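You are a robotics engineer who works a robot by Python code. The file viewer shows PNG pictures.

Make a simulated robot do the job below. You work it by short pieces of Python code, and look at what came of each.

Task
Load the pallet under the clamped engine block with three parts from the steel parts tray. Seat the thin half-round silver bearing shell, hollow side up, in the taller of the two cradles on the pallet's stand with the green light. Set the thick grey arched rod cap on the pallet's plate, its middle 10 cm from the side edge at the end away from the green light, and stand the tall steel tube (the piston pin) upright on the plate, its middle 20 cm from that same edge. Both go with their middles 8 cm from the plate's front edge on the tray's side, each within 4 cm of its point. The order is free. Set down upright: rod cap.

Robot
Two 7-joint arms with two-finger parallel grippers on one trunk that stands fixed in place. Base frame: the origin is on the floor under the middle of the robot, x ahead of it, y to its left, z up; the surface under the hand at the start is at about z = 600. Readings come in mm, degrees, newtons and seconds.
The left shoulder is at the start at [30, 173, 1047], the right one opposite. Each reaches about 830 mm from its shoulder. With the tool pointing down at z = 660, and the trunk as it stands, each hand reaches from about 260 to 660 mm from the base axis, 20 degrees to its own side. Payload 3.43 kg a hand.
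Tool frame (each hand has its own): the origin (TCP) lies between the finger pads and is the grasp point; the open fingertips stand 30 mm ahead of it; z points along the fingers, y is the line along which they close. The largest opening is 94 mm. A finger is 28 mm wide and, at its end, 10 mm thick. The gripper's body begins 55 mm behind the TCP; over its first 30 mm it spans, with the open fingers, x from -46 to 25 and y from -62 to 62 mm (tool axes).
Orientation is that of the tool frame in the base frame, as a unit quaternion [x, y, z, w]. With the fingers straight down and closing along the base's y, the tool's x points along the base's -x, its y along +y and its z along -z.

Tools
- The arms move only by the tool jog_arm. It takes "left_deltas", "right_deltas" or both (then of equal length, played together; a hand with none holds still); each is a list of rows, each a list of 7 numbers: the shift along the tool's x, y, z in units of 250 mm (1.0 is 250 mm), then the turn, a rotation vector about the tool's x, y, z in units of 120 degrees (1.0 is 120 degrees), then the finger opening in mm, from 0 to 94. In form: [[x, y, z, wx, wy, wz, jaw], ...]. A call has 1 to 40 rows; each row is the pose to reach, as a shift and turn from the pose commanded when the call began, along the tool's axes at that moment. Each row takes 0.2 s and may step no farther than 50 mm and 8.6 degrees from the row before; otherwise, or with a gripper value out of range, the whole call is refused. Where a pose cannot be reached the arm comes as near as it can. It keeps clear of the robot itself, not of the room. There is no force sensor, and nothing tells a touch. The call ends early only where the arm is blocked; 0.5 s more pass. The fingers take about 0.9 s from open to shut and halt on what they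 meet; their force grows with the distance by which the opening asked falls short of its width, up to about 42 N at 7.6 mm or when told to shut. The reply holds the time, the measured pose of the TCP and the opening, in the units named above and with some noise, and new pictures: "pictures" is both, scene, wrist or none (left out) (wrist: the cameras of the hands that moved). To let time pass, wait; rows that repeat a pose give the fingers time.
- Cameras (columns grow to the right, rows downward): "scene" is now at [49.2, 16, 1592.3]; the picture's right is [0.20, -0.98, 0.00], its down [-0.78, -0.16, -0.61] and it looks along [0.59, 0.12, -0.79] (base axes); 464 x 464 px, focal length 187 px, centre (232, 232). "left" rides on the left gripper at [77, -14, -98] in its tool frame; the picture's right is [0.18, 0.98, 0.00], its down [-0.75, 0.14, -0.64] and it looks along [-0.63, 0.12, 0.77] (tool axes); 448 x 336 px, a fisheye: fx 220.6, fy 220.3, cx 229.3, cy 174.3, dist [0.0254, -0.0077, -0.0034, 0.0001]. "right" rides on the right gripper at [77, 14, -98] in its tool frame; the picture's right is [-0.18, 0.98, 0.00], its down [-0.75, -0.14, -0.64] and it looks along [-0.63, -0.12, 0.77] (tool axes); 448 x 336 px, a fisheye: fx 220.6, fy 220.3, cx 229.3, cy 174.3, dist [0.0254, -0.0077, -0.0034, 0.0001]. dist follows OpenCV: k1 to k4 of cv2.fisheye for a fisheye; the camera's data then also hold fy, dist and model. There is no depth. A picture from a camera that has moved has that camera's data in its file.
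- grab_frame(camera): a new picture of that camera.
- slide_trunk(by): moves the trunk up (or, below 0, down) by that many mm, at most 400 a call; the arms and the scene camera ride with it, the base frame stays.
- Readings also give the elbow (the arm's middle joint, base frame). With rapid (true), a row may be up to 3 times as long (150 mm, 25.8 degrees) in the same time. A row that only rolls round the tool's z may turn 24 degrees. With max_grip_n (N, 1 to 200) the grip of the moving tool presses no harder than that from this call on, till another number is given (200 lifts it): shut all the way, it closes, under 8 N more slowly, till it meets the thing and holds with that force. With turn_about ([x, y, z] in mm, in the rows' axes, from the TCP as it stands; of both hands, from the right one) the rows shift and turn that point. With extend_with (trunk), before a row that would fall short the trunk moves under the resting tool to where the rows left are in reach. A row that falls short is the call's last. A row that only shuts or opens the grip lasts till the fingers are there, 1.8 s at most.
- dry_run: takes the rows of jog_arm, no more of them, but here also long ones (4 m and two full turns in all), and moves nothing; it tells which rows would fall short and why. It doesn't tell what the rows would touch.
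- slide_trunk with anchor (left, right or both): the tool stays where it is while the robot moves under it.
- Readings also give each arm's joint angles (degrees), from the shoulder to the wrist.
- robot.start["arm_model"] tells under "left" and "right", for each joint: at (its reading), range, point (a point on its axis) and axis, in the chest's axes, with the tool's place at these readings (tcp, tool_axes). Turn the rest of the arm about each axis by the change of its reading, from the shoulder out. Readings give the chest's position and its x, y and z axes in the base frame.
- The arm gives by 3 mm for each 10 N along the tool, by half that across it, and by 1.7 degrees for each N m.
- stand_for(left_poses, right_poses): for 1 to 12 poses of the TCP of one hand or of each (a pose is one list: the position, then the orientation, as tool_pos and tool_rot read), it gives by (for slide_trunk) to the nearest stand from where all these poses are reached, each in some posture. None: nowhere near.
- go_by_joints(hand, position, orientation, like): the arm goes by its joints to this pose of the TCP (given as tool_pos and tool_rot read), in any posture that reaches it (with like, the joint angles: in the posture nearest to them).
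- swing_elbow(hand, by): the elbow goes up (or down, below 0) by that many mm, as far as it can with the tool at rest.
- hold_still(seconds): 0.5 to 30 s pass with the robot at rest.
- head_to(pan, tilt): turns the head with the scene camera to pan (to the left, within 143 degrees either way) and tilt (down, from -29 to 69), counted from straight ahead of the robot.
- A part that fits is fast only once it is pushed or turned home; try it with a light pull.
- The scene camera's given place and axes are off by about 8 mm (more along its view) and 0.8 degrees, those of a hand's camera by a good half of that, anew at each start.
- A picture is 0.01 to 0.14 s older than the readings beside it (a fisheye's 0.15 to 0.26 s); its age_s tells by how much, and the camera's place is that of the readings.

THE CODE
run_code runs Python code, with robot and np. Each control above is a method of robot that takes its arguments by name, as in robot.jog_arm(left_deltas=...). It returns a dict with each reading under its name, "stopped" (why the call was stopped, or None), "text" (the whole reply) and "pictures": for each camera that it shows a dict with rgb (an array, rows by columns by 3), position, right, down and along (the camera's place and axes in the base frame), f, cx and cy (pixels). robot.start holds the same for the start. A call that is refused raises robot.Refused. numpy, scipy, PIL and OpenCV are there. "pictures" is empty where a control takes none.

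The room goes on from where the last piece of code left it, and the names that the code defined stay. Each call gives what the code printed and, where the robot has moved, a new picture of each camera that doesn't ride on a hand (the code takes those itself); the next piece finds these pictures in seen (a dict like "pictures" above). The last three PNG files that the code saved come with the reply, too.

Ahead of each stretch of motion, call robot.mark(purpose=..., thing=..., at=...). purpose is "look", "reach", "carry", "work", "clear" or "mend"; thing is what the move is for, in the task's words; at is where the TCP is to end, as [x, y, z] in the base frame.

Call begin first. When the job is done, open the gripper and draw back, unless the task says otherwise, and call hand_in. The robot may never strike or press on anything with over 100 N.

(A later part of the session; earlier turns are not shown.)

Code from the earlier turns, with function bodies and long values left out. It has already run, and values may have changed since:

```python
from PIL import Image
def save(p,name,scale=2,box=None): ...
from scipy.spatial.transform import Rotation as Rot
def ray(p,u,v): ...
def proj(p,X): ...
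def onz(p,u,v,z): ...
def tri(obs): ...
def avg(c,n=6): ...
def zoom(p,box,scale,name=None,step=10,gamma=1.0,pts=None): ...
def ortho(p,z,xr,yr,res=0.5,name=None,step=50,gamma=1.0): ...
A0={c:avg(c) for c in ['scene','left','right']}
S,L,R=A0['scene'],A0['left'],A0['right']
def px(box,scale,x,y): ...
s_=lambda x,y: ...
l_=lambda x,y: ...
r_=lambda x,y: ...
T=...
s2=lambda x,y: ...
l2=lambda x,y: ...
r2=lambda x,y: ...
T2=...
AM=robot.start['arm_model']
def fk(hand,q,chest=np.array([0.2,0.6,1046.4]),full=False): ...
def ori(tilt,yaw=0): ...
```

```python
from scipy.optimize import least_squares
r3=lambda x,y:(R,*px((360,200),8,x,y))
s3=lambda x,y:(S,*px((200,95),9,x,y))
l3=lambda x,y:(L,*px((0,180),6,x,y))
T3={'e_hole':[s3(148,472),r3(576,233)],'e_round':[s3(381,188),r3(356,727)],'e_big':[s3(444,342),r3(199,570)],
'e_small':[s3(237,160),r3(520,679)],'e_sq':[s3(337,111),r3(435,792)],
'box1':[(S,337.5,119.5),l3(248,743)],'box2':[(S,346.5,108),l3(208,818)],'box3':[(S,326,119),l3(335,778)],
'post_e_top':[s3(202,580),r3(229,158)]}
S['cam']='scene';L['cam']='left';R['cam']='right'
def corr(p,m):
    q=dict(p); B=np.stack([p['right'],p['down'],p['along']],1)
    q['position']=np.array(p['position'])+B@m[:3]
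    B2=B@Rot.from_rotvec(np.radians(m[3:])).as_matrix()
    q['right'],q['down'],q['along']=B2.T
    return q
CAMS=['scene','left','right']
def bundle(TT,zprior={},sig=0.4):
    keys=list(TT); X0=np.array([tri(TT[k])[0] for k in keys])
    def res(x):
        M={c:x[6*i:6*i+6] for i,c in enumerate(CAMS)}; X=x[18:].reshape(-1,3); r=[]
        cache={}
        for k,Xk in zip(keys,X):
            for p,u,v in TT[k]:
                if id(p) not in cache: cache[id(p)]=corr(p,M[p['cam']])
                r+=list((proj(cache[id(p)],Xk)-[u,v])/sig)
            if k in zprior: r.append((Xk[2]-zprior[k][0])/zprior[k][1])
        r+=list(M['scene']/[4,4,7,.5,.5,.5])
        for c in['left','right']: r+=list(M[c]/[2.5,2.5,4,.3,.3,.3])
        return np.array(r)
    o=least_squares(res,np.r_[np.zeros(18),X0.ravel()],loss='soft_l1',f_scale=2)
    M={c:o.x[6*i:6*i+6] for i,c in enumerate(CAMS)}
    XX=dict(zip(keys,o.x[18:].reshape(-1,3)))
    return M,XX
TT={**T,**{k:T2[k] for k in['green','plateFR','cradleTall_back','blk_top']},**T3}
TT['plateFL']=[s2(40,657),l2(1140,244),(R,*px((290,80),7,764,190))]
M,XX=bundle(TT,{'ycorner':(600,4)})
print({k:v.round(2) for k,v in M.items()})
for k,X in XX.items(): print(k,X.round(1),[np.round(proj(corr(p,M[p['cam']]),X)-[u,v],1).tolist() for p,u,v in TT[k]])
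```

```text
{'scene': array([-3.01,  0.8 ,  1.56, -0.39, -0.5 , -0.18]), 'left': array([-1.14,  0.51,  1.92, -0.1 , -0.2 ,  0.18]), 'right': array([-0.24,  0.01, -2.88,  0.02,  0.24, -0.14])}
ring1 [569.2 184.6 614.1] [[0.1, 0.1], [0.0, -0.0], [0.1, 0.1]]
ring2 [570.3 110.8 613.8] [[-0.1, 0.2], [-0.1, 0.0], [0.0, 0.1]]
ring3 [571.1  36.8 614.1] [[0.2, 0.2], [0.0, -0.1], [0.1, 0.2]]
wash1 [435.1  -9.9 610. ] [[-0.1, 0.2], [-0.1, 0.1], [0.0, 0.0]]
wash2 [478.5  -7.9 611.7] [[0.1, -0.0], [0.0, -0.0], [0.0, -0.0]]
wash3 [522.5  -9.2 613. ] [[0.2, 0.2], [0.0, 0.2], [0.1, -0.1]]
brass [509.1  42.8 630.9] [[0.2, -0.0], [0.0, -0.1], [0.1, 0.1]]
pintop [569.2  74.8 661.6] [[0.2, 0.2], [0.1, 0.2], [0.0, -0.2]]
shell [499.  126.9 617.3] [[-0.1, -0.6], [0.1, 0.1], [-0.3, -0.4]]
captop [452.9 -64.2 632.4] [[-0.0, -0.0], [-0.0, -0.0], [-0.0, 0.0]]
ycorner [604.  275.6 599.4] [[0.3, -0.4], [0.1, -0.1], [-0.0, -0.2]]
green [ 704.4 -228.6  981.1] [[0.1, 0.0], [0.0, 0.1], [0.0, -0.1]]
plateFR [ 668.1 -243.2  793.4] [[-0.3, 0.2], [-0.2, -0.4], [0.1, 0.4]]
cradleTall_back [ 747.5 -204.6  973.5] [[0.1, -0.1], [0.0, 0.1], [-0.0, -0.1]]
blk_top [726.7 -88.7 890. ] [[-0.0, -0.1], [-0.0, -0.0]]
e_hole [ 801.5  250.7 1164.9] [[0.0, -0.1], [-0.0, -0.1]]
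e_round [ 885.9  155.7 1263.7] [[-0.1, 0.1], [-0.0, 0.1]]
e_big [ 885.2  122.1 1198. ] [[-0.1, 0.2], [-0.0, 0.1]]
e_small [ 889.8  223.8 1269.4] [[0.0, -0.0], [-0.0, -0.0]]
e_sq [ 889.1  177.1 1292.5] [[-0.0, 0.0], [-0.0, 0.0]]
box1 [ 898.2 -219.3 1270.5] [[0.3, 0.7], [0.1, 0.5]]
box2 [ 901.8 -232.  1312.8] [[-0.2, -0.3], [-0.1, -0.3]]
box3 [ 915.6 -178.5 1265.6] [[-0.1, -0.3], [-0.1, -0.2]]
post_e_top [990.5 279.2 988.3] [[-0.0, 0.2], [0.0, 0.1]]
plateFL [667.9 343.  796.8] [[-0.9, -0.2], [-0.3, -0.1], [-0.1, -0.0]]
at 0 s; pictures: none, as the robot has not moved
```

```python
C=lambda p:corr(p,M[p['cam']])
def tric(o): return tri([(C(p),u,v) for p,u,v in o])
print('rail top front',tric([s2(380,772),l2(738,108),(R,*px((290,80),7,283,120))]))
print('rail bottom front',tric([s2(372,838),l2(760,55),(R,*px((290,80),7,228,72))]))
from scipy.spatial.transform import Slerp
CMD={h:[np.array(robot.start[h+'_tool_pos'],float),Rot.from_quat(robot.start[h+'_tool_rot']),94.] for h in['left','right']}
LAST=robot.start
def plan(hand,wps,step=40,astep=7.5,blend=40,start=None,slow_end=True):
    st=start or CMD[hand]
    W=[st]+[[np.array(w[0],float),w[1],float(w[2])] for w in wps]
    R0=st[1]
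    V=[np.r_[w[0],np.degrees((w[1]*R0.inv()).as_rotvec()),w[2]] for w in W]
    # dense polyline with rounded corners
    D=[V[0]]
    for i in range(1,len(V)-1):
        la=max(np.linalg.norm((V[i]-V[i-1])[:3]),1e-6); lb=max(np.linalg.norm((V[i+1]-V[i])[:3]),1e-6)
        a=V[i]+(V[i-1]-V[i])*min(blend/la,.5); b=V[i]+(V[i+1]-V[i])*min(blend/lb,.5)
        p0=D[-1]; D+=[p0+(a-p0)*t for t in np.linspace(0,1,30)[1:]]
        D+=[(1-t)**2*a+2*t*(1-t)*V[i]+t*t*b for t in np.linspace(0,1,30)[1:]]
    p0=D[-1]; D+=[p0+(V[-1]-p0)*t for t in np.linspace(0,1,30)[1:]]
    D=np.array(D); dd=np.diff(D,axis=0)
    c=np.r_[0,np.cumsum(np.maximum(np.maximum(np.linalg.norm(dd[:,:3],axis=1)/step,np.linalg.norm(dd[:,3:6],axis=1)/astep),1e-9))]
    tot=c[-1]; n=max(1,int(np.ceil(tot)))
    while True:
        w=np.ones(n)
        for j,f in enumerate([.35,.7]):
            if j<n: w[j]=min(w[j],f)
        for j,f in enumerate([.25,.55,.8]):
            if j<n and slow_end: w[n-1-j]=min(w[n-1-j],f)
        if w.sum()>=tot: break
        n+=1
    s=np.cumsum(w)/w.sum()*tot
    Q=np.stack([np.interp(s,c,D[:,k]) for k in range(7)],1)
    return [[q[:3],Rot.from_rotvec(np.radians(q[3:6]))*R0,q[6]] for q in Q]
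def rows(hand,poses):
    p0,R0,_=CMD[hand]
    return [list(map(float,np.r_[R0.inv().apply(p-p0)/250,np.degrees((R0.inv()*r).as_rotvec())/120,np.clip(j,0,94)])) for p,r,j in poses]
def report(r,hand):
    p=np.array(r[hand+'_tool_pos']); q=Rot.from_quat(r[hand+'_tool_rot'])
    print(hand,'t',r['time'],'stopped',r['stopped'],'pos',p,'err',(p-CMD[hand][0]).round(1),'rot err',np.degrees((q*CMD[hand][1].inv()).as_rotvec()).round(2),'gap',r[hand+'_finger_gap'],'\n  q',r[hand+'_joint angles'],'elbow',r[hand+'_elbow'],'chest',r['chest position'])
def play(hand,poses,**kw):
    global LAST
    r=robot.jog_arm(**{hand+'_deltas':rows(hand,poses)},**kw)
    CMD[hand]=list(poses[-1]); LAST=r; report(r,hand)
    if r['stopped'] or 'short' in r['text']: print(r['text'])
    return r
def dry(hand,poses):
    print(len(poses),'rows:',robot.dry_run(**{hand+'_deltas':rows(hand,poses)})['text'])
def shot(c,n=4):
    p=avg(c,n); p['cam']=c; return p
TILT=43
ps=plan('left',[([425,-30,800],ori(25),60),([430,-64,710],ori(TILT),50),([445,-64,642],ori(TILT),50)])
dry('left',ps)
dry('left',[[np.array(p,float),ori(TILT),50] for p in [[425,-30,800],[445,-64,642],[470,-30,800],[600,180,890],[740,243,870],[740,243,828],[560,100,880],[520,75,720],[560,75,650],[550,90,860],[740,143,870],[740,143,838]]])
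```

```text
rail top front (array([632.84310024,  93.05853161, 771.21844302]), [array([-0.4,  0.5]), array([-0.6,  0.4]), array([0.2, 0.5])])
rail bottom front (array([633.98388729,  94.70036623, 696.05409598]), [array([-0.1, -0.3]), array([0.1, 0.1]), array([-0.4, -0.5])])
19 rows: every row is in reach
12 rows: every row is in reach
at 0 s; pictures: scene
```

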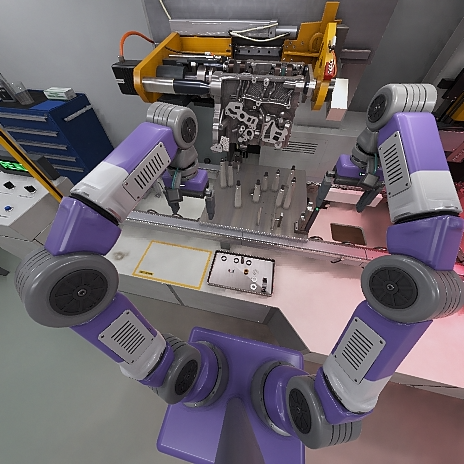

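```python
robot.mark(purpose='reach',thing='rod cap',at=[445,-64,642])
r=play('left',plan('left',[([425,-40,770],ori(25),80)]))
L1=shot('left')
zoom(L1,(0,0,448,336),2.5,'a.png',step=20)
zoom(L1,(150,20,400,200),5,'b.png')
```

```text
left t 3.7 stopped None pos [425.  -39.7 769.6] err [ 0.   0.3 -0.4] rot err [-0.14 -0.18  0.09] gap 80.9 
  q [-42.1, 60.6, -14.9, 117.0, -111.8, 18.4, 142.7] elbow [255.3, 37.8, 1231.7] chest [0.2, 0.7, 1046.4]
at 4 s; pictures: scene, a.png, b.png
```

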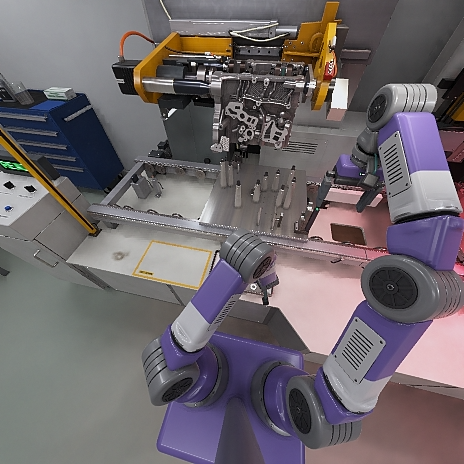

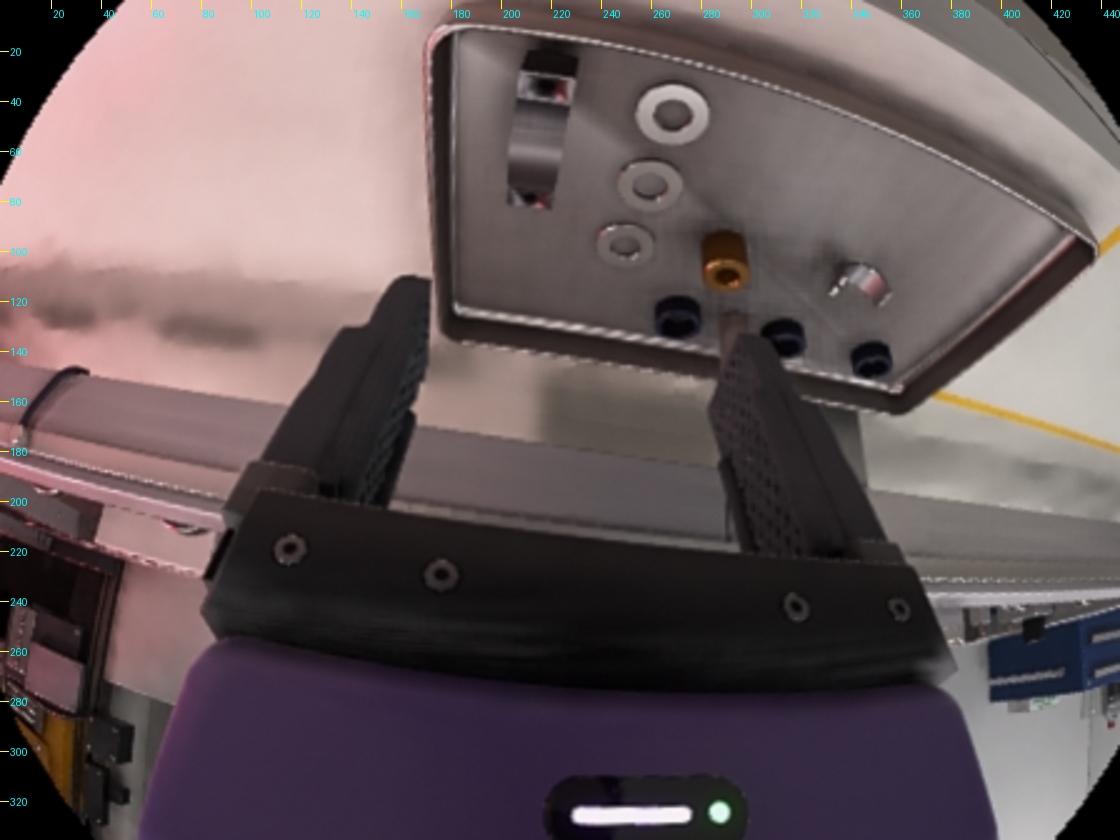

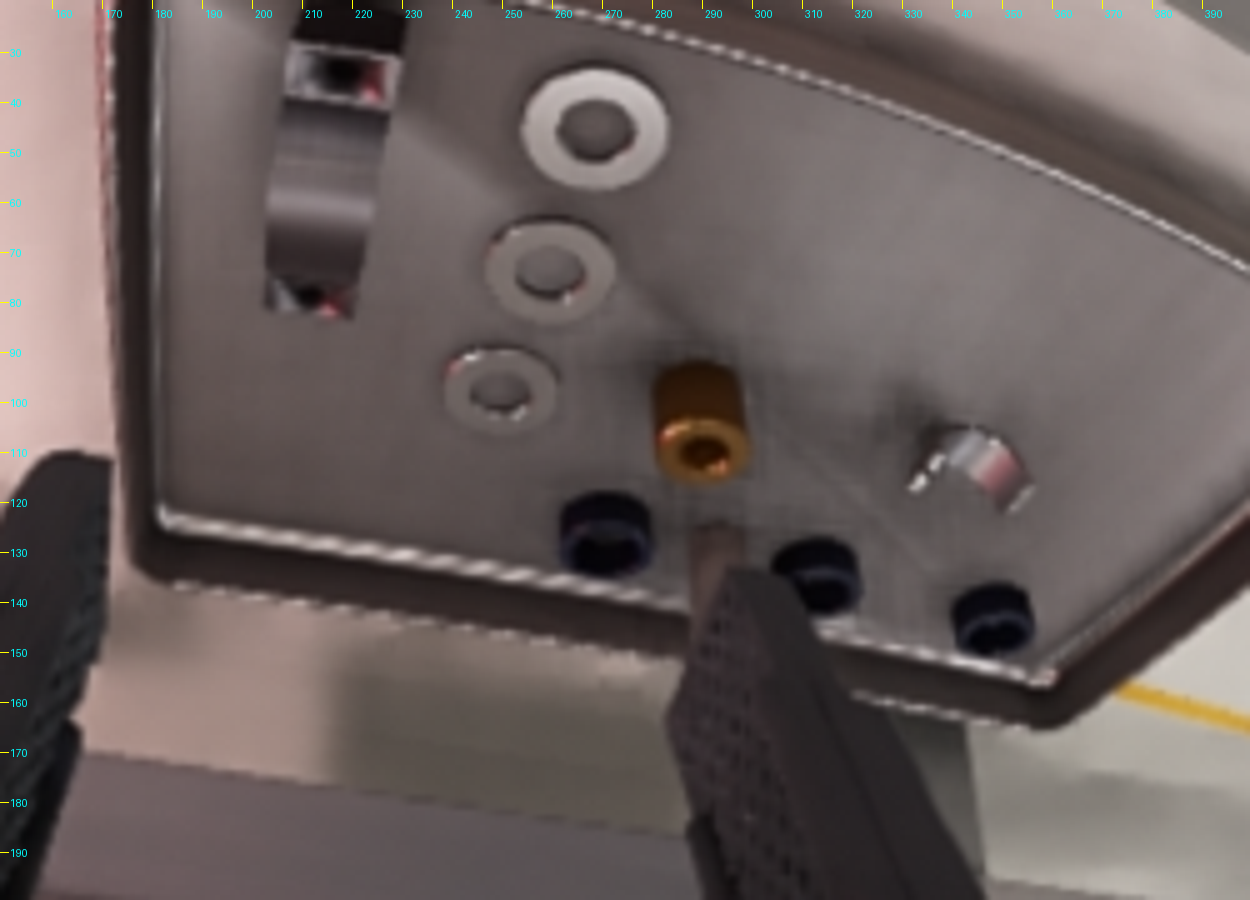

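```python
l4=lambda x,y:(L1,*px((150,20),5,x,y))
TT['wash1'].append(l4(596,130)); TT['wash2'].append(l4(550,271)); TT['wash3'].append(l4(501,390))
TT['brass'].append(l4(703,452)); TT['ring3'].append(l4(606,549)); TT['ring1'].append(l4(995,631))
TT['capH1']=[l4(342,74),l_(219,168),r_(205,203)]
TT['capH2']=[l4(310,297),l_(215,323),r_(228,366)]
TT.pop('shell',None)
M,XX=bundle(TT,{'ycorner':(600,2)})
print({k:v.round(2) for k,v in M.items()})
for k,X in XX.items(): print(k,X.round(1),[np.round(proj(corr(p,M[p['cam']]),X)-[u,v],1).tolist() for p,u,v in TT[k]])
ortho(C(L1),622,(390,520),(-130,0),0.16,'a.png',step=10,gamma=.7)
ortho(C(L1),604,(390,620),(-130,240),0.33,'b.png',step=20,gamma=.7)
zoom(L1,(190,5,250,95),10,'c.png',gamma=.6)
```

```text
{'scene': array([-3.47,  0.42,  0.38, -0.29, -0.51, -0.2 ]), 'left': array([-1.92,  0.16, -0.33, -0.37, -0.07,  0.14]), 'right': array([ 0.58,  0.93, -2.82, -0.07,  0.24, -0.05])}
ring1 [571.3 184.8 617.3] [[0.3, -0.2], [-0.2, 0.1], [0.1, 0.1], [0.2, -0.1]]
ring2 [572.7 111.7 614.5] [[-0.1, 0.1], [-0.0, 0.0], [0.0, 0.0]]
ring3 [572.9  37.2 617.8] [[0.3, -0.1], [-0.3, -0.0], [0.2, 0.2], [0.1, -0.1]]
wash1 [437.   -8.7 609.8] [[-0.2, 0.2], [0.2, -0.0], [-0.0, -0.2], [-0.1, 0.1]]
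wash2 [481.3  -7.  607.2] [[-0.0, 0.2], [0.5, -0.2], [-0.4, -0.0], [-0.1, 0.2]]
wash3 [526.2  -8.5 606.6] [[0.1, 0.4], [0.6, 0.0], [-0.4, -0.1], [-0.0, 0.2]]
brass [512.1  43.6 627.9] [[0.1, 0.1], [0.4, -0.2], [-0.3, 0.1], [0.0, 0.1]]
pintop [571.4  75.5 662.6] [[0.2, 0.1], [0.1, 0.3], [-0.0, -0.2]]
captop [454.9 -63.5 633.8] [[-0.1, -0.2], [0.0, -0.0], [-0.1, -0.0]]
ycorner [606.8 276.9 599.7] [[0.3, -0.5], [0.1, -0.0], [-0.0, -0.2]]
green [ 704.7 -227.8  983.7] [[0.1, 0.0], [0.0, 0.0], [0.0, -0.0]]
plateFR [ 669.5 -242.4  795.5] [[-0.4, 0.1], [-0.2, -0.5], [0.0, 0.5]]
cradleTall_back [ 747.9 -204.   976.1] [[0.1, -0.1], [0.0, -0.0], [0.0, -0.1]]
blk_top [728.5 -88.2 891.2] [[-0.0, -0.1], [-0.0, -0.0]]
e_hole [ 804.4  252.2 1165.9] [[0.0, -0.2], [-0.0, -0.1]]
e_round [ 889.1  156.9 1265. ] [[-0.1, 0.1], [-0.0, 0.1]]
e_big [ 888.4  123.2 1199.2] [[-0.1, 0.2], [-0.0, 0.1]]
e_small [ 893.1  225.3 1270.8] [[0.0, -0.0], [0.0, -0.0]]
e_sq [ 892.3  178.4 1294. ] [[-0.0, 0.0], [-0.0, 0.0]]
box1 [ 896.1 -218.  1273.9] [[0.3, 0.7], [0.1, 0.5]]
box2 [ 899.3 -230.6 1316.1] [[-0.1, -0.3], [-0.1, -0.2]]
box3 [ 913.3 -177.2 1269.1] [[-0.1, -0.3], [-0.1, -0.2]]
post_e_top [994.8 280.9 988.9] [[-0.0, 0.1], [0.0, 0.1]]
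plateFL [671.  344.8 796.7] [[-0.9, -0.3], [-0.3, -0.0], [-0.1, -0.1]]
capH1 [426.9 -63.6 624.6] [[-0.0, -0.2], [-0.4, 0.2], [0.5, 0.1]]
capH2 [486.6 -63.1 626.4] [[-0.0, -0.2], [-0.8, 0.6], [0.8, -0.1]]
at 4 s; pictures: a.png, b.png, c.png
```

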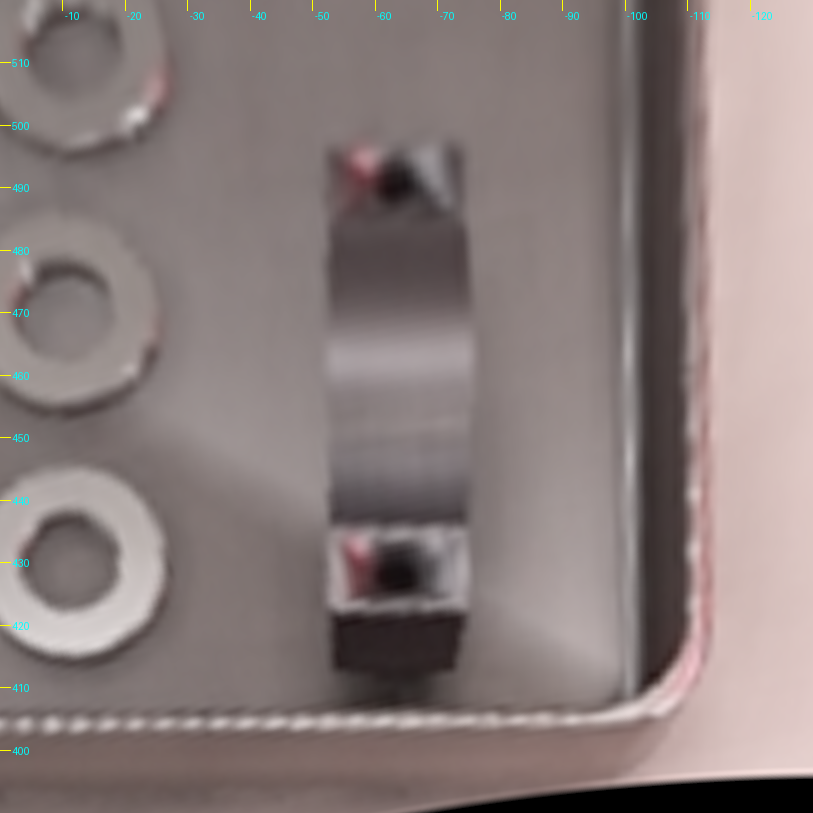

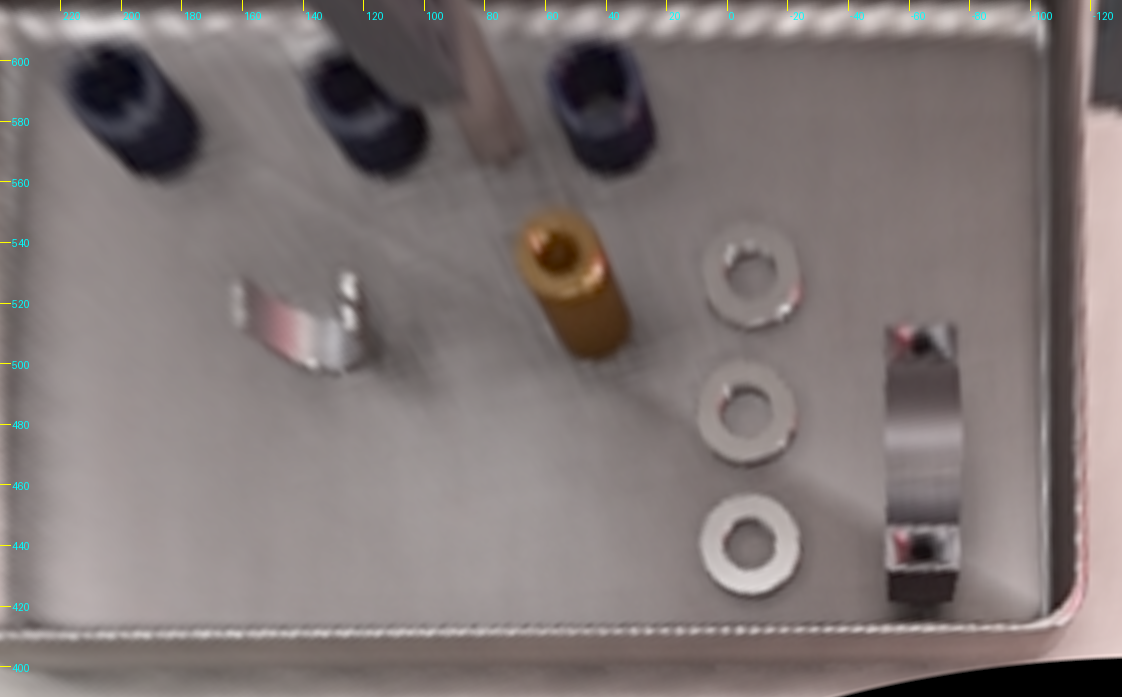

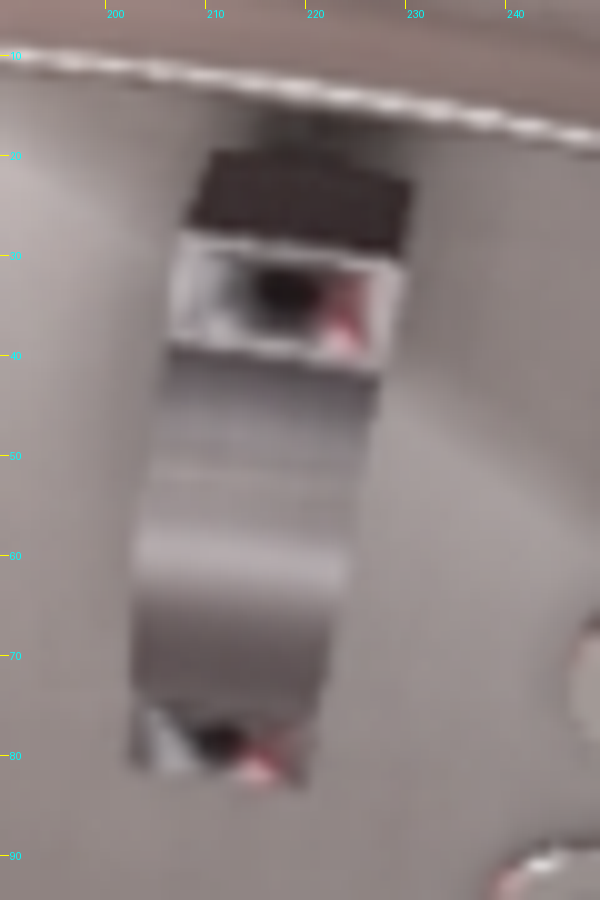

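```python
def tcp_for(point,Rr,ahead): return np.array(point,float)-Rr.apply([0,0,ahead])
G=tcp_for([457,-63.5,631],ori(TILT),15); print(G)
ps=plan('left',[(G+[-15,0,55],ori(TILT),50),(G,ori(TILT),50)])
dry('left',ps)
dry('left',ps+[[np.array(p,float),ori(TILT),50] for p in [[460,-50,760],[600,180,890],[740,243,870],[740,243,828],[560,100,880],[520,75,720],[560,75,650],[550,90,860],[740,143,870],[740,143,838]]])
def ik(hand,P,Rr,q0,chest=np.array([0.2,0.6,1046.4]),w=0.02,elb=None):
    lo,hi=np.array(AM[hand]['range']).T
    def f(q):
        p,O,pts=fk(hand,q,chest,True)
        r=np.r_[p-P,np.degrees(Rot.from_matrix(O@Rr.as_matrix().T).as_rotvec())*3,w*(q-q0)]
        return r
    o=least_squares(f,np.clip(q0,lo+.1,hi-.1),bounds=(lo,hi))
    return o.x,np.linalg.norm(o.fun[:6])
q=np.array(LAST['left_joint angles'])
for p,r_,j in ps:
    q,e=ik('left',p,r_,q); print(q.round(0),round(e,2),fk('left',q,full=True)[2][3].round(0))
```

```text
[446.7700246  -63.5        641.97030552]
6 rows: every row is in reach
16 rows: every row is in reach
[ -40.   62.  -12.  117. -118.   24.  149.] 0.01 [ 266.   38. 1222.]
[ -38.   67.   -8.  116. -127.   33.  158.] 0.01 [ 280.   31. 1196.]
[ -37.   76.   -7.  113. -134.   45.  166.] 0.01 [ 290.   11. 1151.]
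[ -36.   83.   -7.  108. -137.   49.  169.] 0.0 [2.950e+02 1.000e+00 1.115e+03]
[ -35.   86.   -7.  104. -138.   48.  169.] 0.0 [ 2.990e+02 -1.000e+00  1.094e+03]
[ -34.   88.   -7.  102. -138.   48.  169.] 0.0 [ 3.000e+02 -1.000e+00  1.085e+03]
at 4 s; pictures: scene
```

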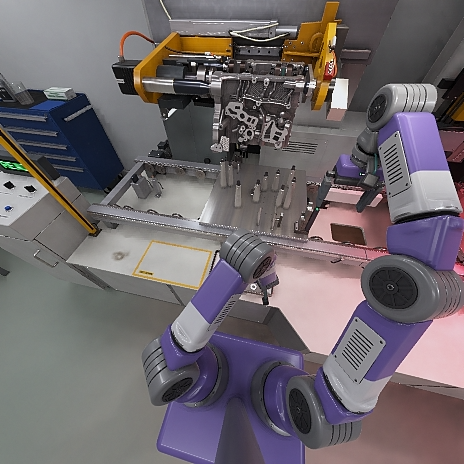

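```python
robot.mark(purpose='reach',thing='rod cap',at=G.tolist())
r=play('left',plan('left',[(G+[-12,0,55],ori(TILT),40),(G,ori(TILT),40)],step=35,astep=6))
L2=shot('left')
zoom(L2,(0,0,448,336),2.5,'a.png',step=20,gamma=.7)
zoom(L2,(150,60,330,230),6,'b.png',gamma=.6,pts=[XX['capH1'],XX['capH2'],[457,-63.5,636],[420.5,-52.5,604],[420.5,-74.5,604]])
```

```text
left t 5.5 stopped None pos [446.6 -63.4 644.3] err [-0.2  0.1  2.3] rot err [0.06 0.08 0.15] gap 40.0 
  q [-24.2, 87.0, 1.8, 102.8, -139.6, 55.0, 158.6] elbow [327.1, 41.0, 1074.7] chest [-1.3, 0.7, 1046.7]
at 6 s; pictures: scene, a.png, b.png
```

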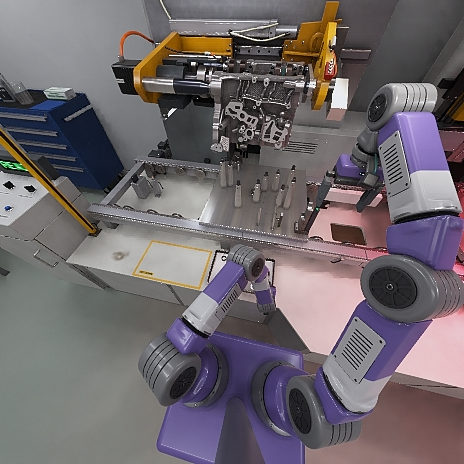

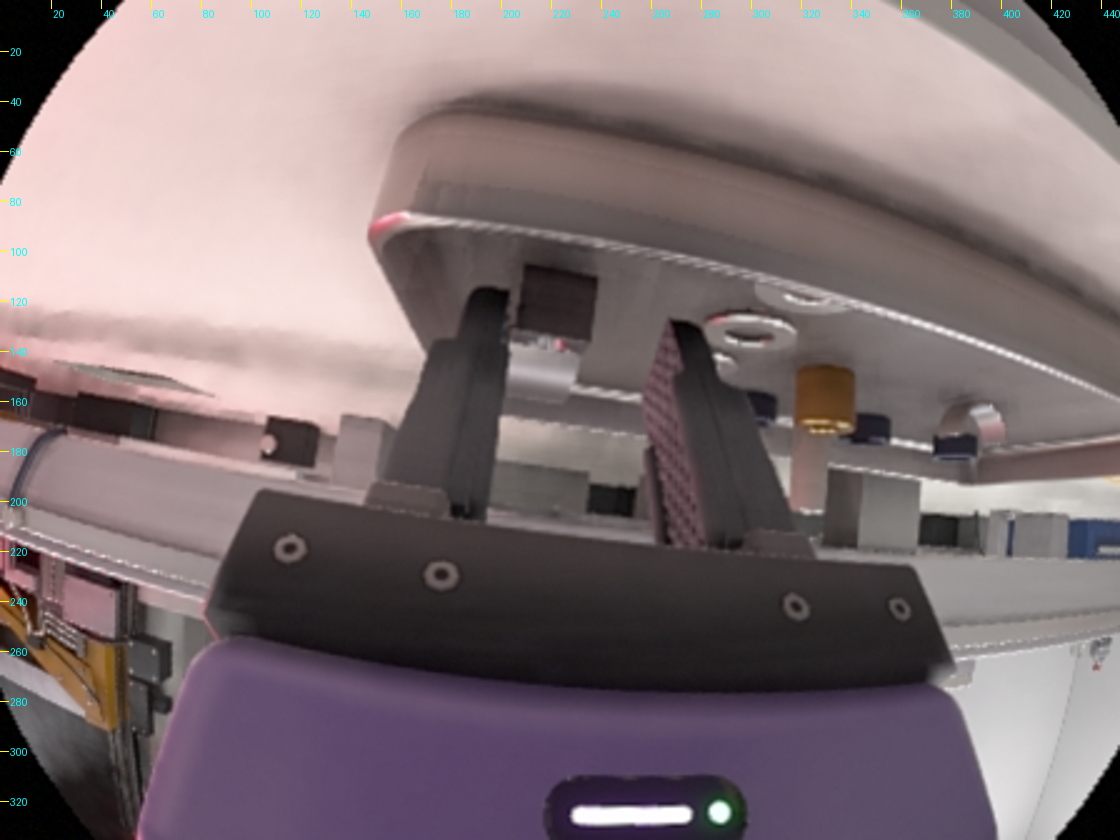

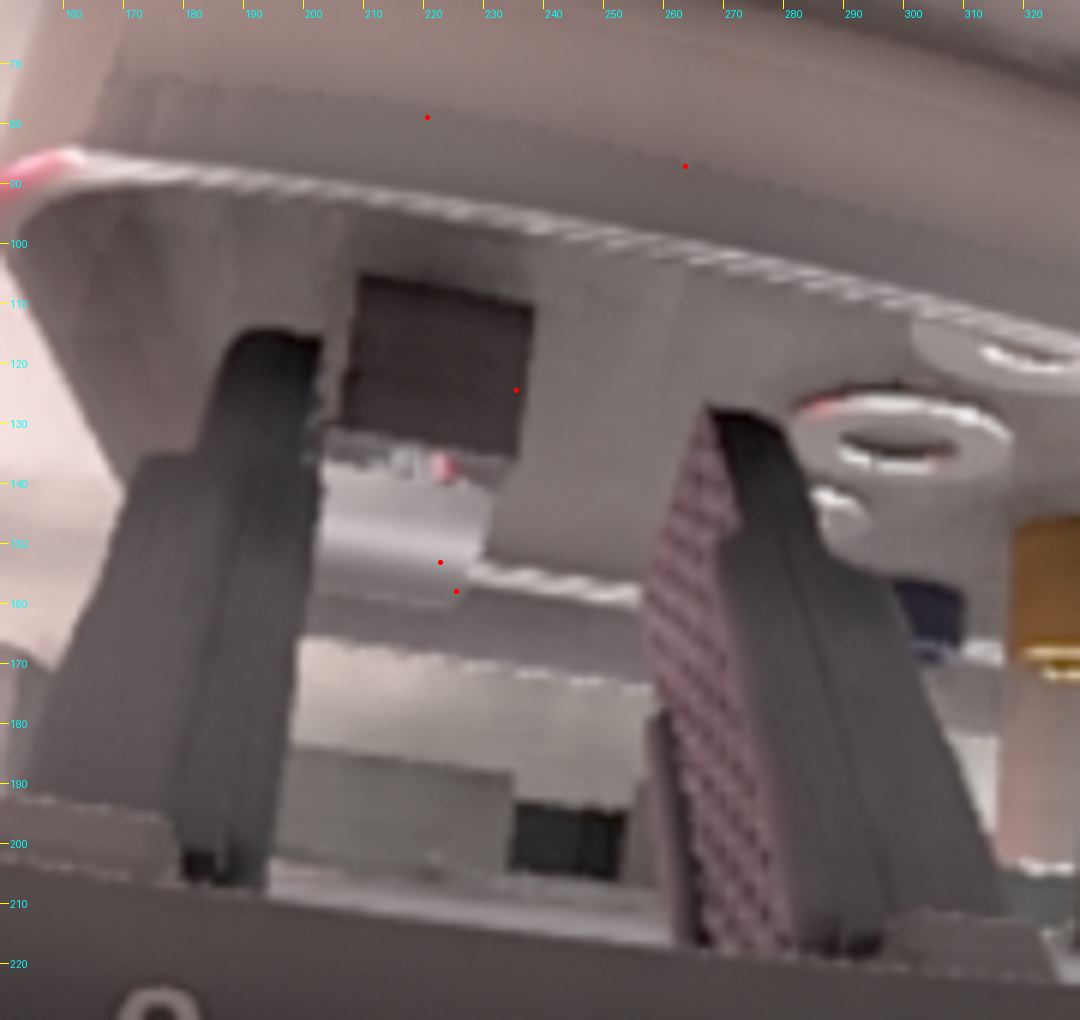

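```python
S2=shot('scene'); R2=shot('right')
print({k:v for k,v in L2.items() if k!='rgb'})
zoom(L2,(130,30,448,230),4,'a.png',gamma=.7,pts=[XX[k] for k in['capH1','capH2','wash1','wash2','wash3','brass','pintop','ring1','ring2','ring3']])
zoom(S2,(195,230,300,325),10,'b.png')
zoom(R2,(230,0,370,95),8,'c.png')
```

```text
{'position': array([324.3, -76. , 663.6]), 'right': array([-0.1357,  0.983 , -0.1239]), 'down': array([0.1162, 0.1399, 0.9833]), 'along': array([ 0.9839,  0.1191, -0.1333]), 'f': 220.6, 'cx': 229.3, 'cy': 174.3, 'fy': 220.3, 'dist': array([ 0.0254, -0.0077, -0.0034,  0.0001]), 'model': 'fisheye', 'age_s': 0.254, 'cam': 'left'}
at 6 s; pictures: a.png, b.png, c.png
```

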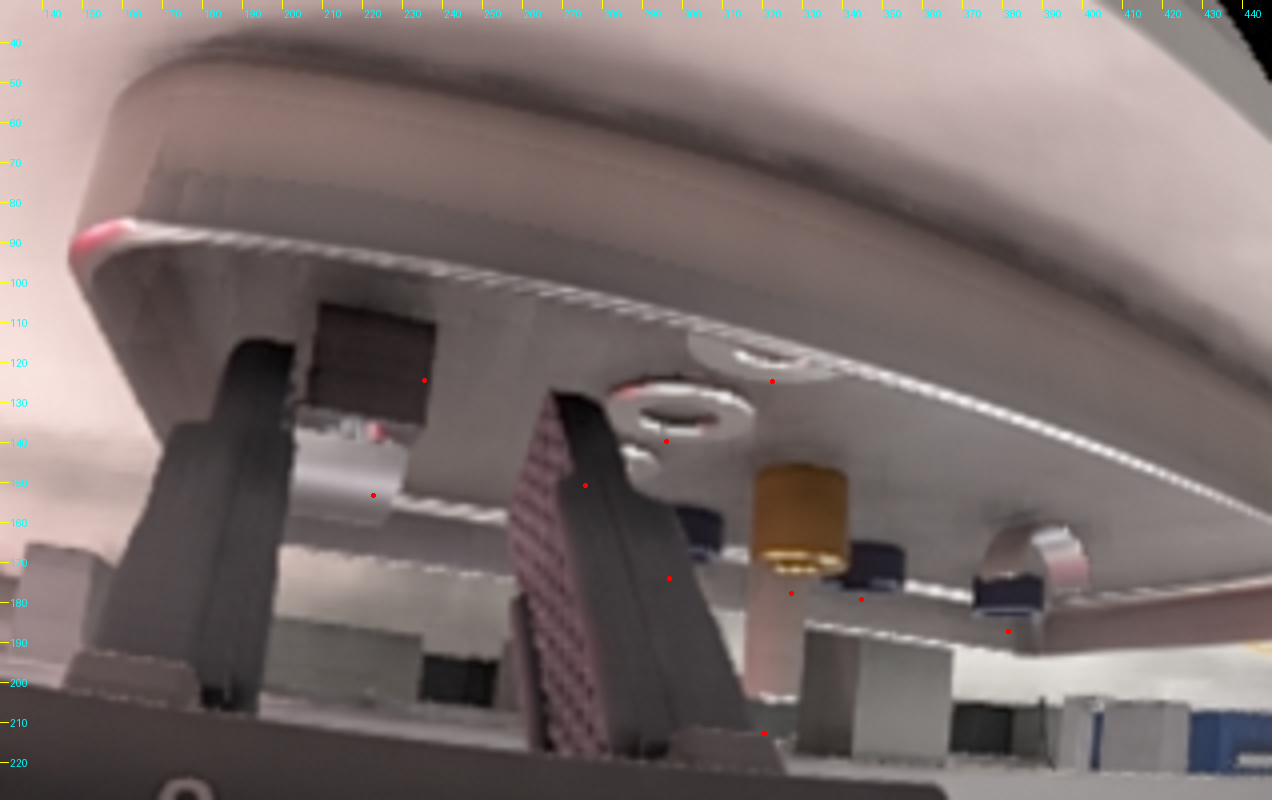

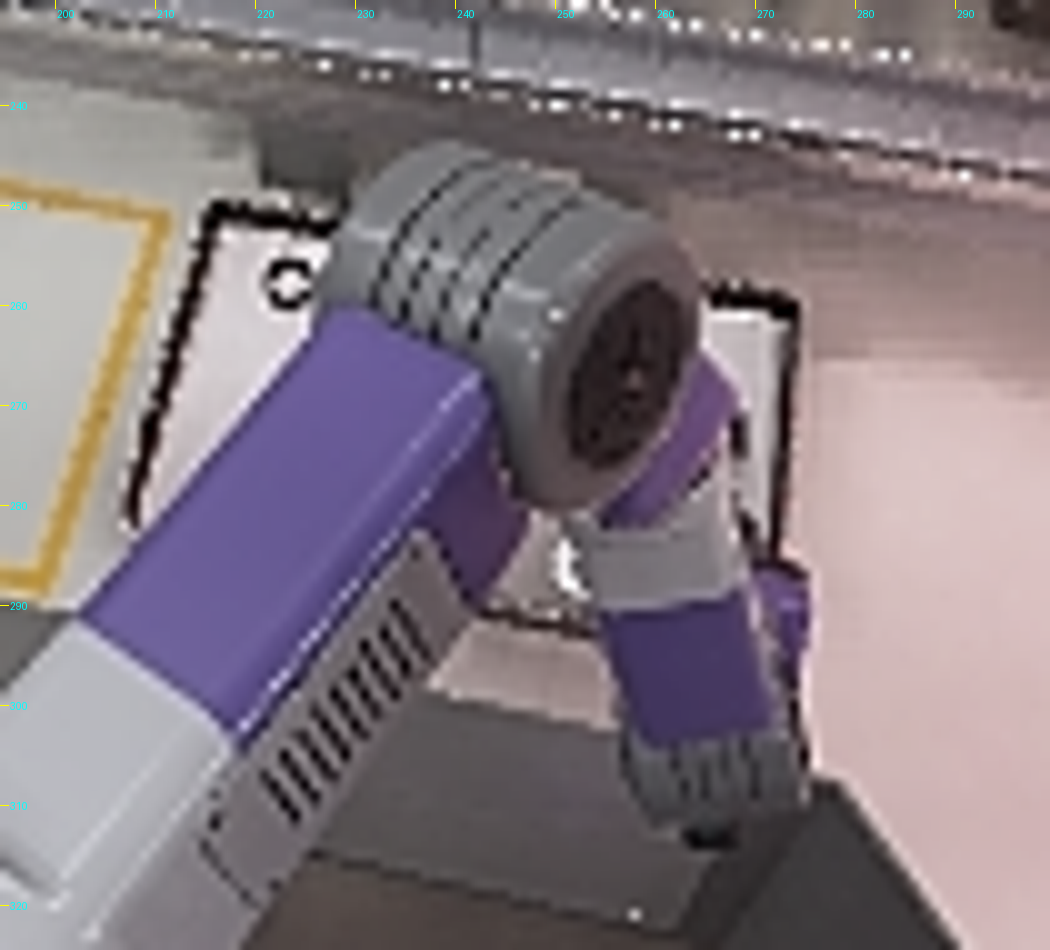

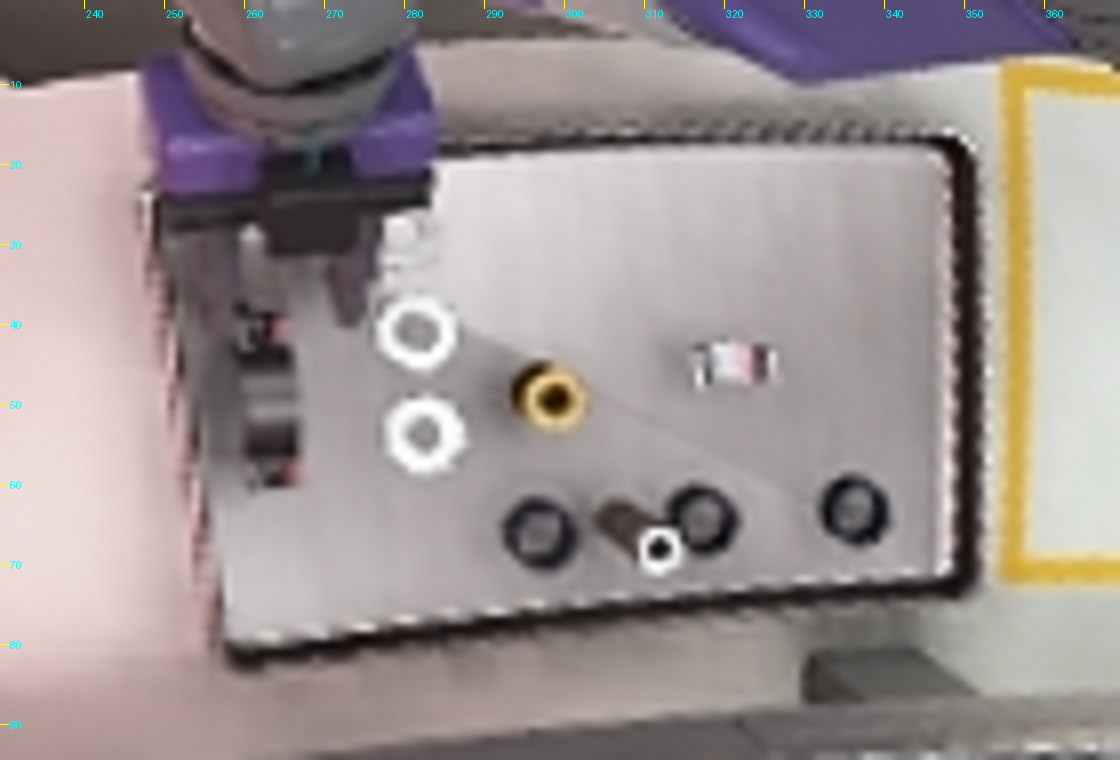

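```python
print(r['text'])
for i in range(3):
    g=robot.grab_frame(camera='left'); print(g['text'] if i==0 else (g['time'],g['left_tool_pos'],g['left_tool_rot'],g['chest position']))
L2b=shot('left')
print(np.abs(L2b['rgb']-L2['rgb']).mean(), L2b['position'],L2b['along'])
zoom(L2b,(130,30,448,230),4,'a.png',gamma=.7,pts=[XX[k] for k in['capH1','capH2','wash1','wash2','wash3','brass','pintop','ring1','ring2','ring3']])
print(fk('left',r['left_joint angles'],full=True))
```

```text
time: 5.5
left_tool_pos: [446.6, -63.4, 644.3]
left_tool_rot: [-0.001, 0.931, 0.001, 0.366]
left_finger_gap: 40.0
left_joint angles: [-24.2, 87.0, 1.8, 102.8, -139.6, 55.0, 158.6]
left_elbow: [327.1, 41.0, 1074.7]
right_tool_pos: [461.1, -180.3, 1263.0]
right_tool_rot: [-0.001, 1.0, 0.0, 0.001]
right_finger_gap: 94.1
right_joint angles: [-14.6, 28.0, 6.7, 43.2, -24.1, 114.4, 11.7]
right_elbow: [208.0, -218.2, 1311.7]
left joints allow a turn about the tool's z of: [360.0, -60.0]
trunk travel left (down, up): [-164.0, 246.0]
chest position: [-1.3, 0.7, 1046.7]
chest axes: [[1.0, 0.0, -0.0001], [0.0, 1.0, 0.0], [0.0001, 0.0, 1.0]]
head pan, tilt: [11.5, 52.6]
taken
Traceback (most recent call last):
  File "code13", line 3, in <module>
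    g=robot.grab_frame(camera='left'); print(g['text'] if i==0 else (g['time'],g['left_tool_pos'],g['left_tool_rot'],g['chest position']))
                                                                     ~^^^^^^^^
KeyError: 'time'
at 6 s; pictures: none, as the robot has not moved
```

```python
L2b=shot('left',6)
print(np.abs(L2b['rgb']-L2['rgb']).mean(), L2b['position'],L2b['along'])
zoom(L2b,(130,30,448,230),4,'a.png',gamma=.7)
P_,O_,pts=fk('left',r['left_joint angles'],chest=np.array(r['chest position']),full=True)
print(P_,O_.round(3),np.round(pts))
l5=lambda x,y:(L2b,*px((130,30),4,x,y))
r5=lambda x,y:(R2,*px((230,0),8,x,y))
TT['wash1'].append(l5(765,353)); TT['wash2'].append(l5(681,415)); TT['brass'].append(l5(801,561)); TT['pintop'].append(l5(770,697)); TT['ring1'].append(l5(1008,608))
M,XX=bundle(TT,{'ycorner':(600,2)})
print({k:v.round(2) for k,v in M.items()})
for k,X in XX.items():
    if k[0] not in 'eb' or k=='brass':print(k,X.round(1),[np.round(proj(corr(p,M[p['cam']]),X)-[u,v],1).tolist() for p,u,v in TT[k]])
```

```text
3.1060448702050265 [324.3 -76.  663.6] [ 0.9839  0.1191 -0.1333]
[445.09548566 -62.24488273 644.73258842] [[-0.732 -0.     0.681]
 [ 0.     1.     0.001]
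 [-0.681  0.001 -0.732]] [[  29.  120.  898.]
 [  29.  174. 1047.]
 [ 117.  139. 1065.]
 [ 324.   42. 1075.]
 [ 339.   -2.  985.]
 [ 305.  -62.  795.]
 [ 353.  -62.  744.]]
{'scene': array([-2.68, -0.06,  3.71,  0.05, -0.6 , -0.12]), 'left': array([-1.99,  1.62,  4.71, -0.77,  0.04,  0.14]), 'right': array([ 0.75,  1.99,  0.87, -0.51,  0.48,  0.04])}
ring1 [581.4 189.4 613.6] [[0.1, -0.2], [0.2, 0.2], [0.3, 0.1], [-0.4, -1.0], [0.2, 0.5]]
ring2 [582.3 114.7 611.9] [[-0.0, 0.1], [-0.0, 0.0], [0.0, 0.0]]
ring3 [582.1  40.  616.4] [[0.3, -0.1], [-0.4, -0.0], [0.3, 0.1], [0.1, -0.1]]
wash1 [447.   -7.7 605.8] [[0.1, 0.1], [-0.2, 0.0], [-0.4, 0.0], [-1.5, 0.6], [0.9, -0.1]]
wash2 [490.6  -3.7 603.2] [[-0.1, 0.2], [0.8, -0.3], [-0.1, -0.2], [0.7, 0.0], [-0.7, 0.1]]
wash3 [535.8  -6.1 604. ] [[0.2, 0.4], [0.5, 0.0], [-0.4, -0.1], [0.0, 0.2]]
brass [522.5  47.9 622.9] [[-0.1, -0.0], [0.9, -0.0], [0.1, 0.2], [0.4, -0.7], [-0.6, 0.3]]
pintop [582.1  79.  655.7] [[0.1, 0.2], [0.5, 0.2], [-0.2, -0.2], [-0.1, 0.1]]
captop [464.4 -61.2 629.3] [[-0.0, -0.2], [0.0, -0.1], [-0.1, -0.0]]
ycorner [615.7 279.9 599.5] [[0.3, -0.5], [0.1, -0.0], [0.0, -0.3]]
green [ 713.6 -227.3  980.9] [[0.1, 0.0], [0.0, 0.1], [0.0, -0.1]]
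plateFR [ 679.3 -241.4  791.7] [[-0.4, 0.1], [-0.2, -0.4], [0.0, 0.5]]
cradleTall_back [ 757.  -203.2  973.8] [[0.1, -0.1], [0.0, 0.1], [-0.0, -0.1]]
post_e_top [1000.4  282.5  992.8] [[-0.0, 0.1], [0.0, 0.1]]
plateFL [678.6 347.5 797. ] [[-0.8, -0.2], [-0.3, 0.0], [-0.1, -0.1]]
capH1 [436.4 -62.3 619.2] [[0.1, -0.1], [-0.6, 0.2], [0.2, 0.2]]
capH2 [496.1 -61.6 623.3] [[0.1, -0.2], [-1.1, 0.6], [0.6, -0.1]]
at 6 s; pictures: a.png
```

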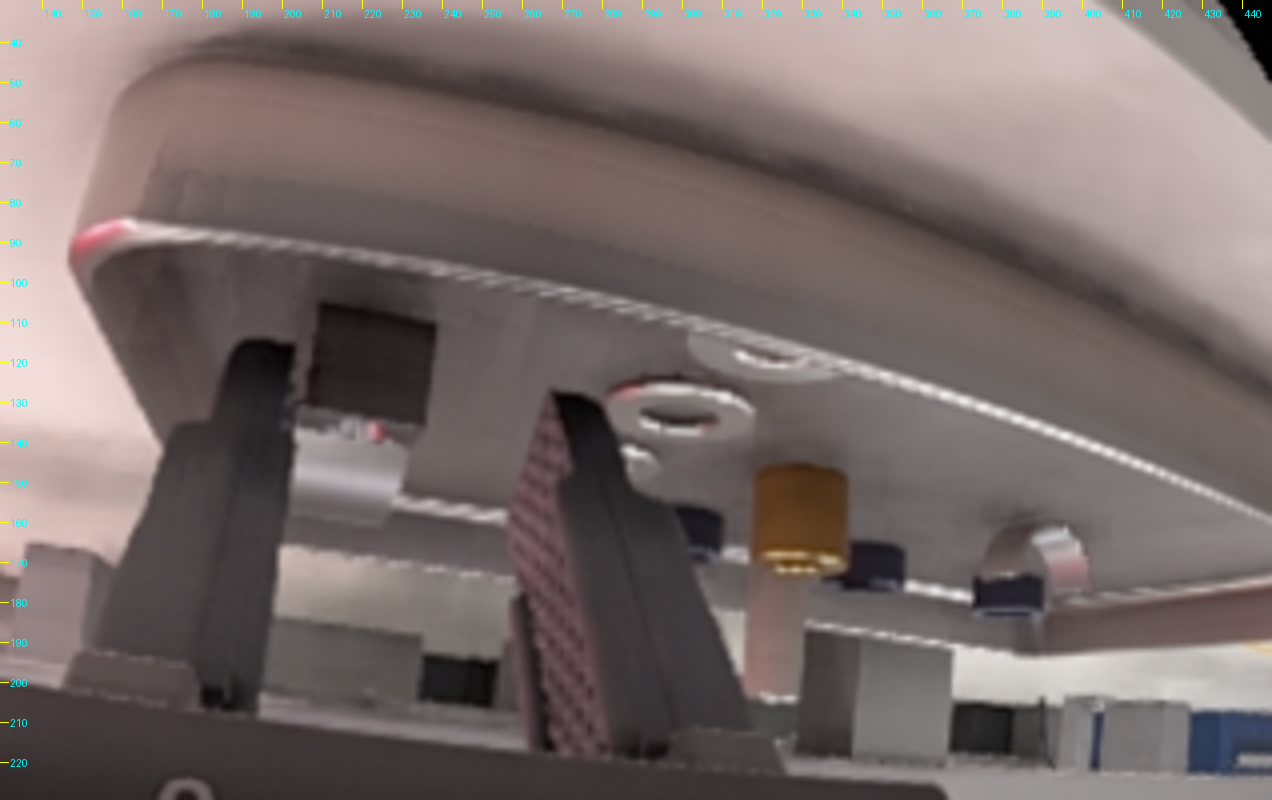

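```python
def toolcam(hand):
    s=-1 if hand=='left' else 1
    p=dict(A0[hand]); Rr=Rot.from_quat(robot.start[hand+'_tool_rot']); t=np.array(robot.start[hand+'_tool_pos'])
    p['position']=Rr.inv().apply(p['position']-t)
    for k in['right','down','along']: p[k]=Rr.inv().apply(p[k])
    return p
TC={h:toolcam(h) for h in['left','right']}
print(TC['left']['position'],TC['left']['along'])
for g in[93.8,80.9,40]:
    print(g,[[proj(TC['left'],[x,s*g/2,30]).round(1).tolist() for s in(-1,1)] for x in(0,5,10,14)])
zoom(L2b,(180,95,295,185),10,'a.png',gamma=.55,step=5)
im1=zoom(L,(135,100,185,150),10,gamma=.6,step=5); im2=zoom(L,(285,125,335,175),10,gamma=.6,step=5)
im3=zoom(L1,(140,100,190,150),10,gamma=.6,step=5); im4=zoom(L1,(275,125,325,175),10,gamma=.6,step=5)
def sheet(ims,n,name):
    w=max(i.width for i in ims);h=max(i.height for i in ims)
    o=Image.new('RGB',(w*n,h*((len(ims)+n-1)//n)))
    for k,i in enumerate(ims): o.paste(i,(k%n*w,k//n*h))
    o.save(name)
sheet([im1,im2,im3,im4],2,'b.png')
sheet([zoom(R,(245,15,290,70),12,gamma=.8,step=5),zoom(R2,(245,15,290,70),12,gamma=.8,step=5)],2,'c.png')
```

```text
[ 77.2        -15.2985696  -99.26960143] [-0.6319      0.11953176  0.76576247]
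93.8 [[[162.5, 131.1], [293.8, 151.9]], [[162.6, 124.6], [296.1, 146.3]], [[162.8, 118.0], [298.6, 140.4]], [[163.0, 112.5], [300.5, 135.7]]]
80.9 [[[171.6, 132.3], [285.6, 150.4]], [[172.0, 125.8], [287.9, 144.7]], [[172.3, 119.2], [290.2, 138.7]], [[172.6, 113.7], [292.1, 133.9]]]
40 [[[201.2, 136.4], [258.5, 145.6]], [[202.1, 130.0], [260.3, 139.5]], [[203.0, 123.5], [262.3, 133.3]], [[203.8, 118.0], [263.8, 128.2]]]
at 6 s; pictures: a.png, b.png, c.png
```

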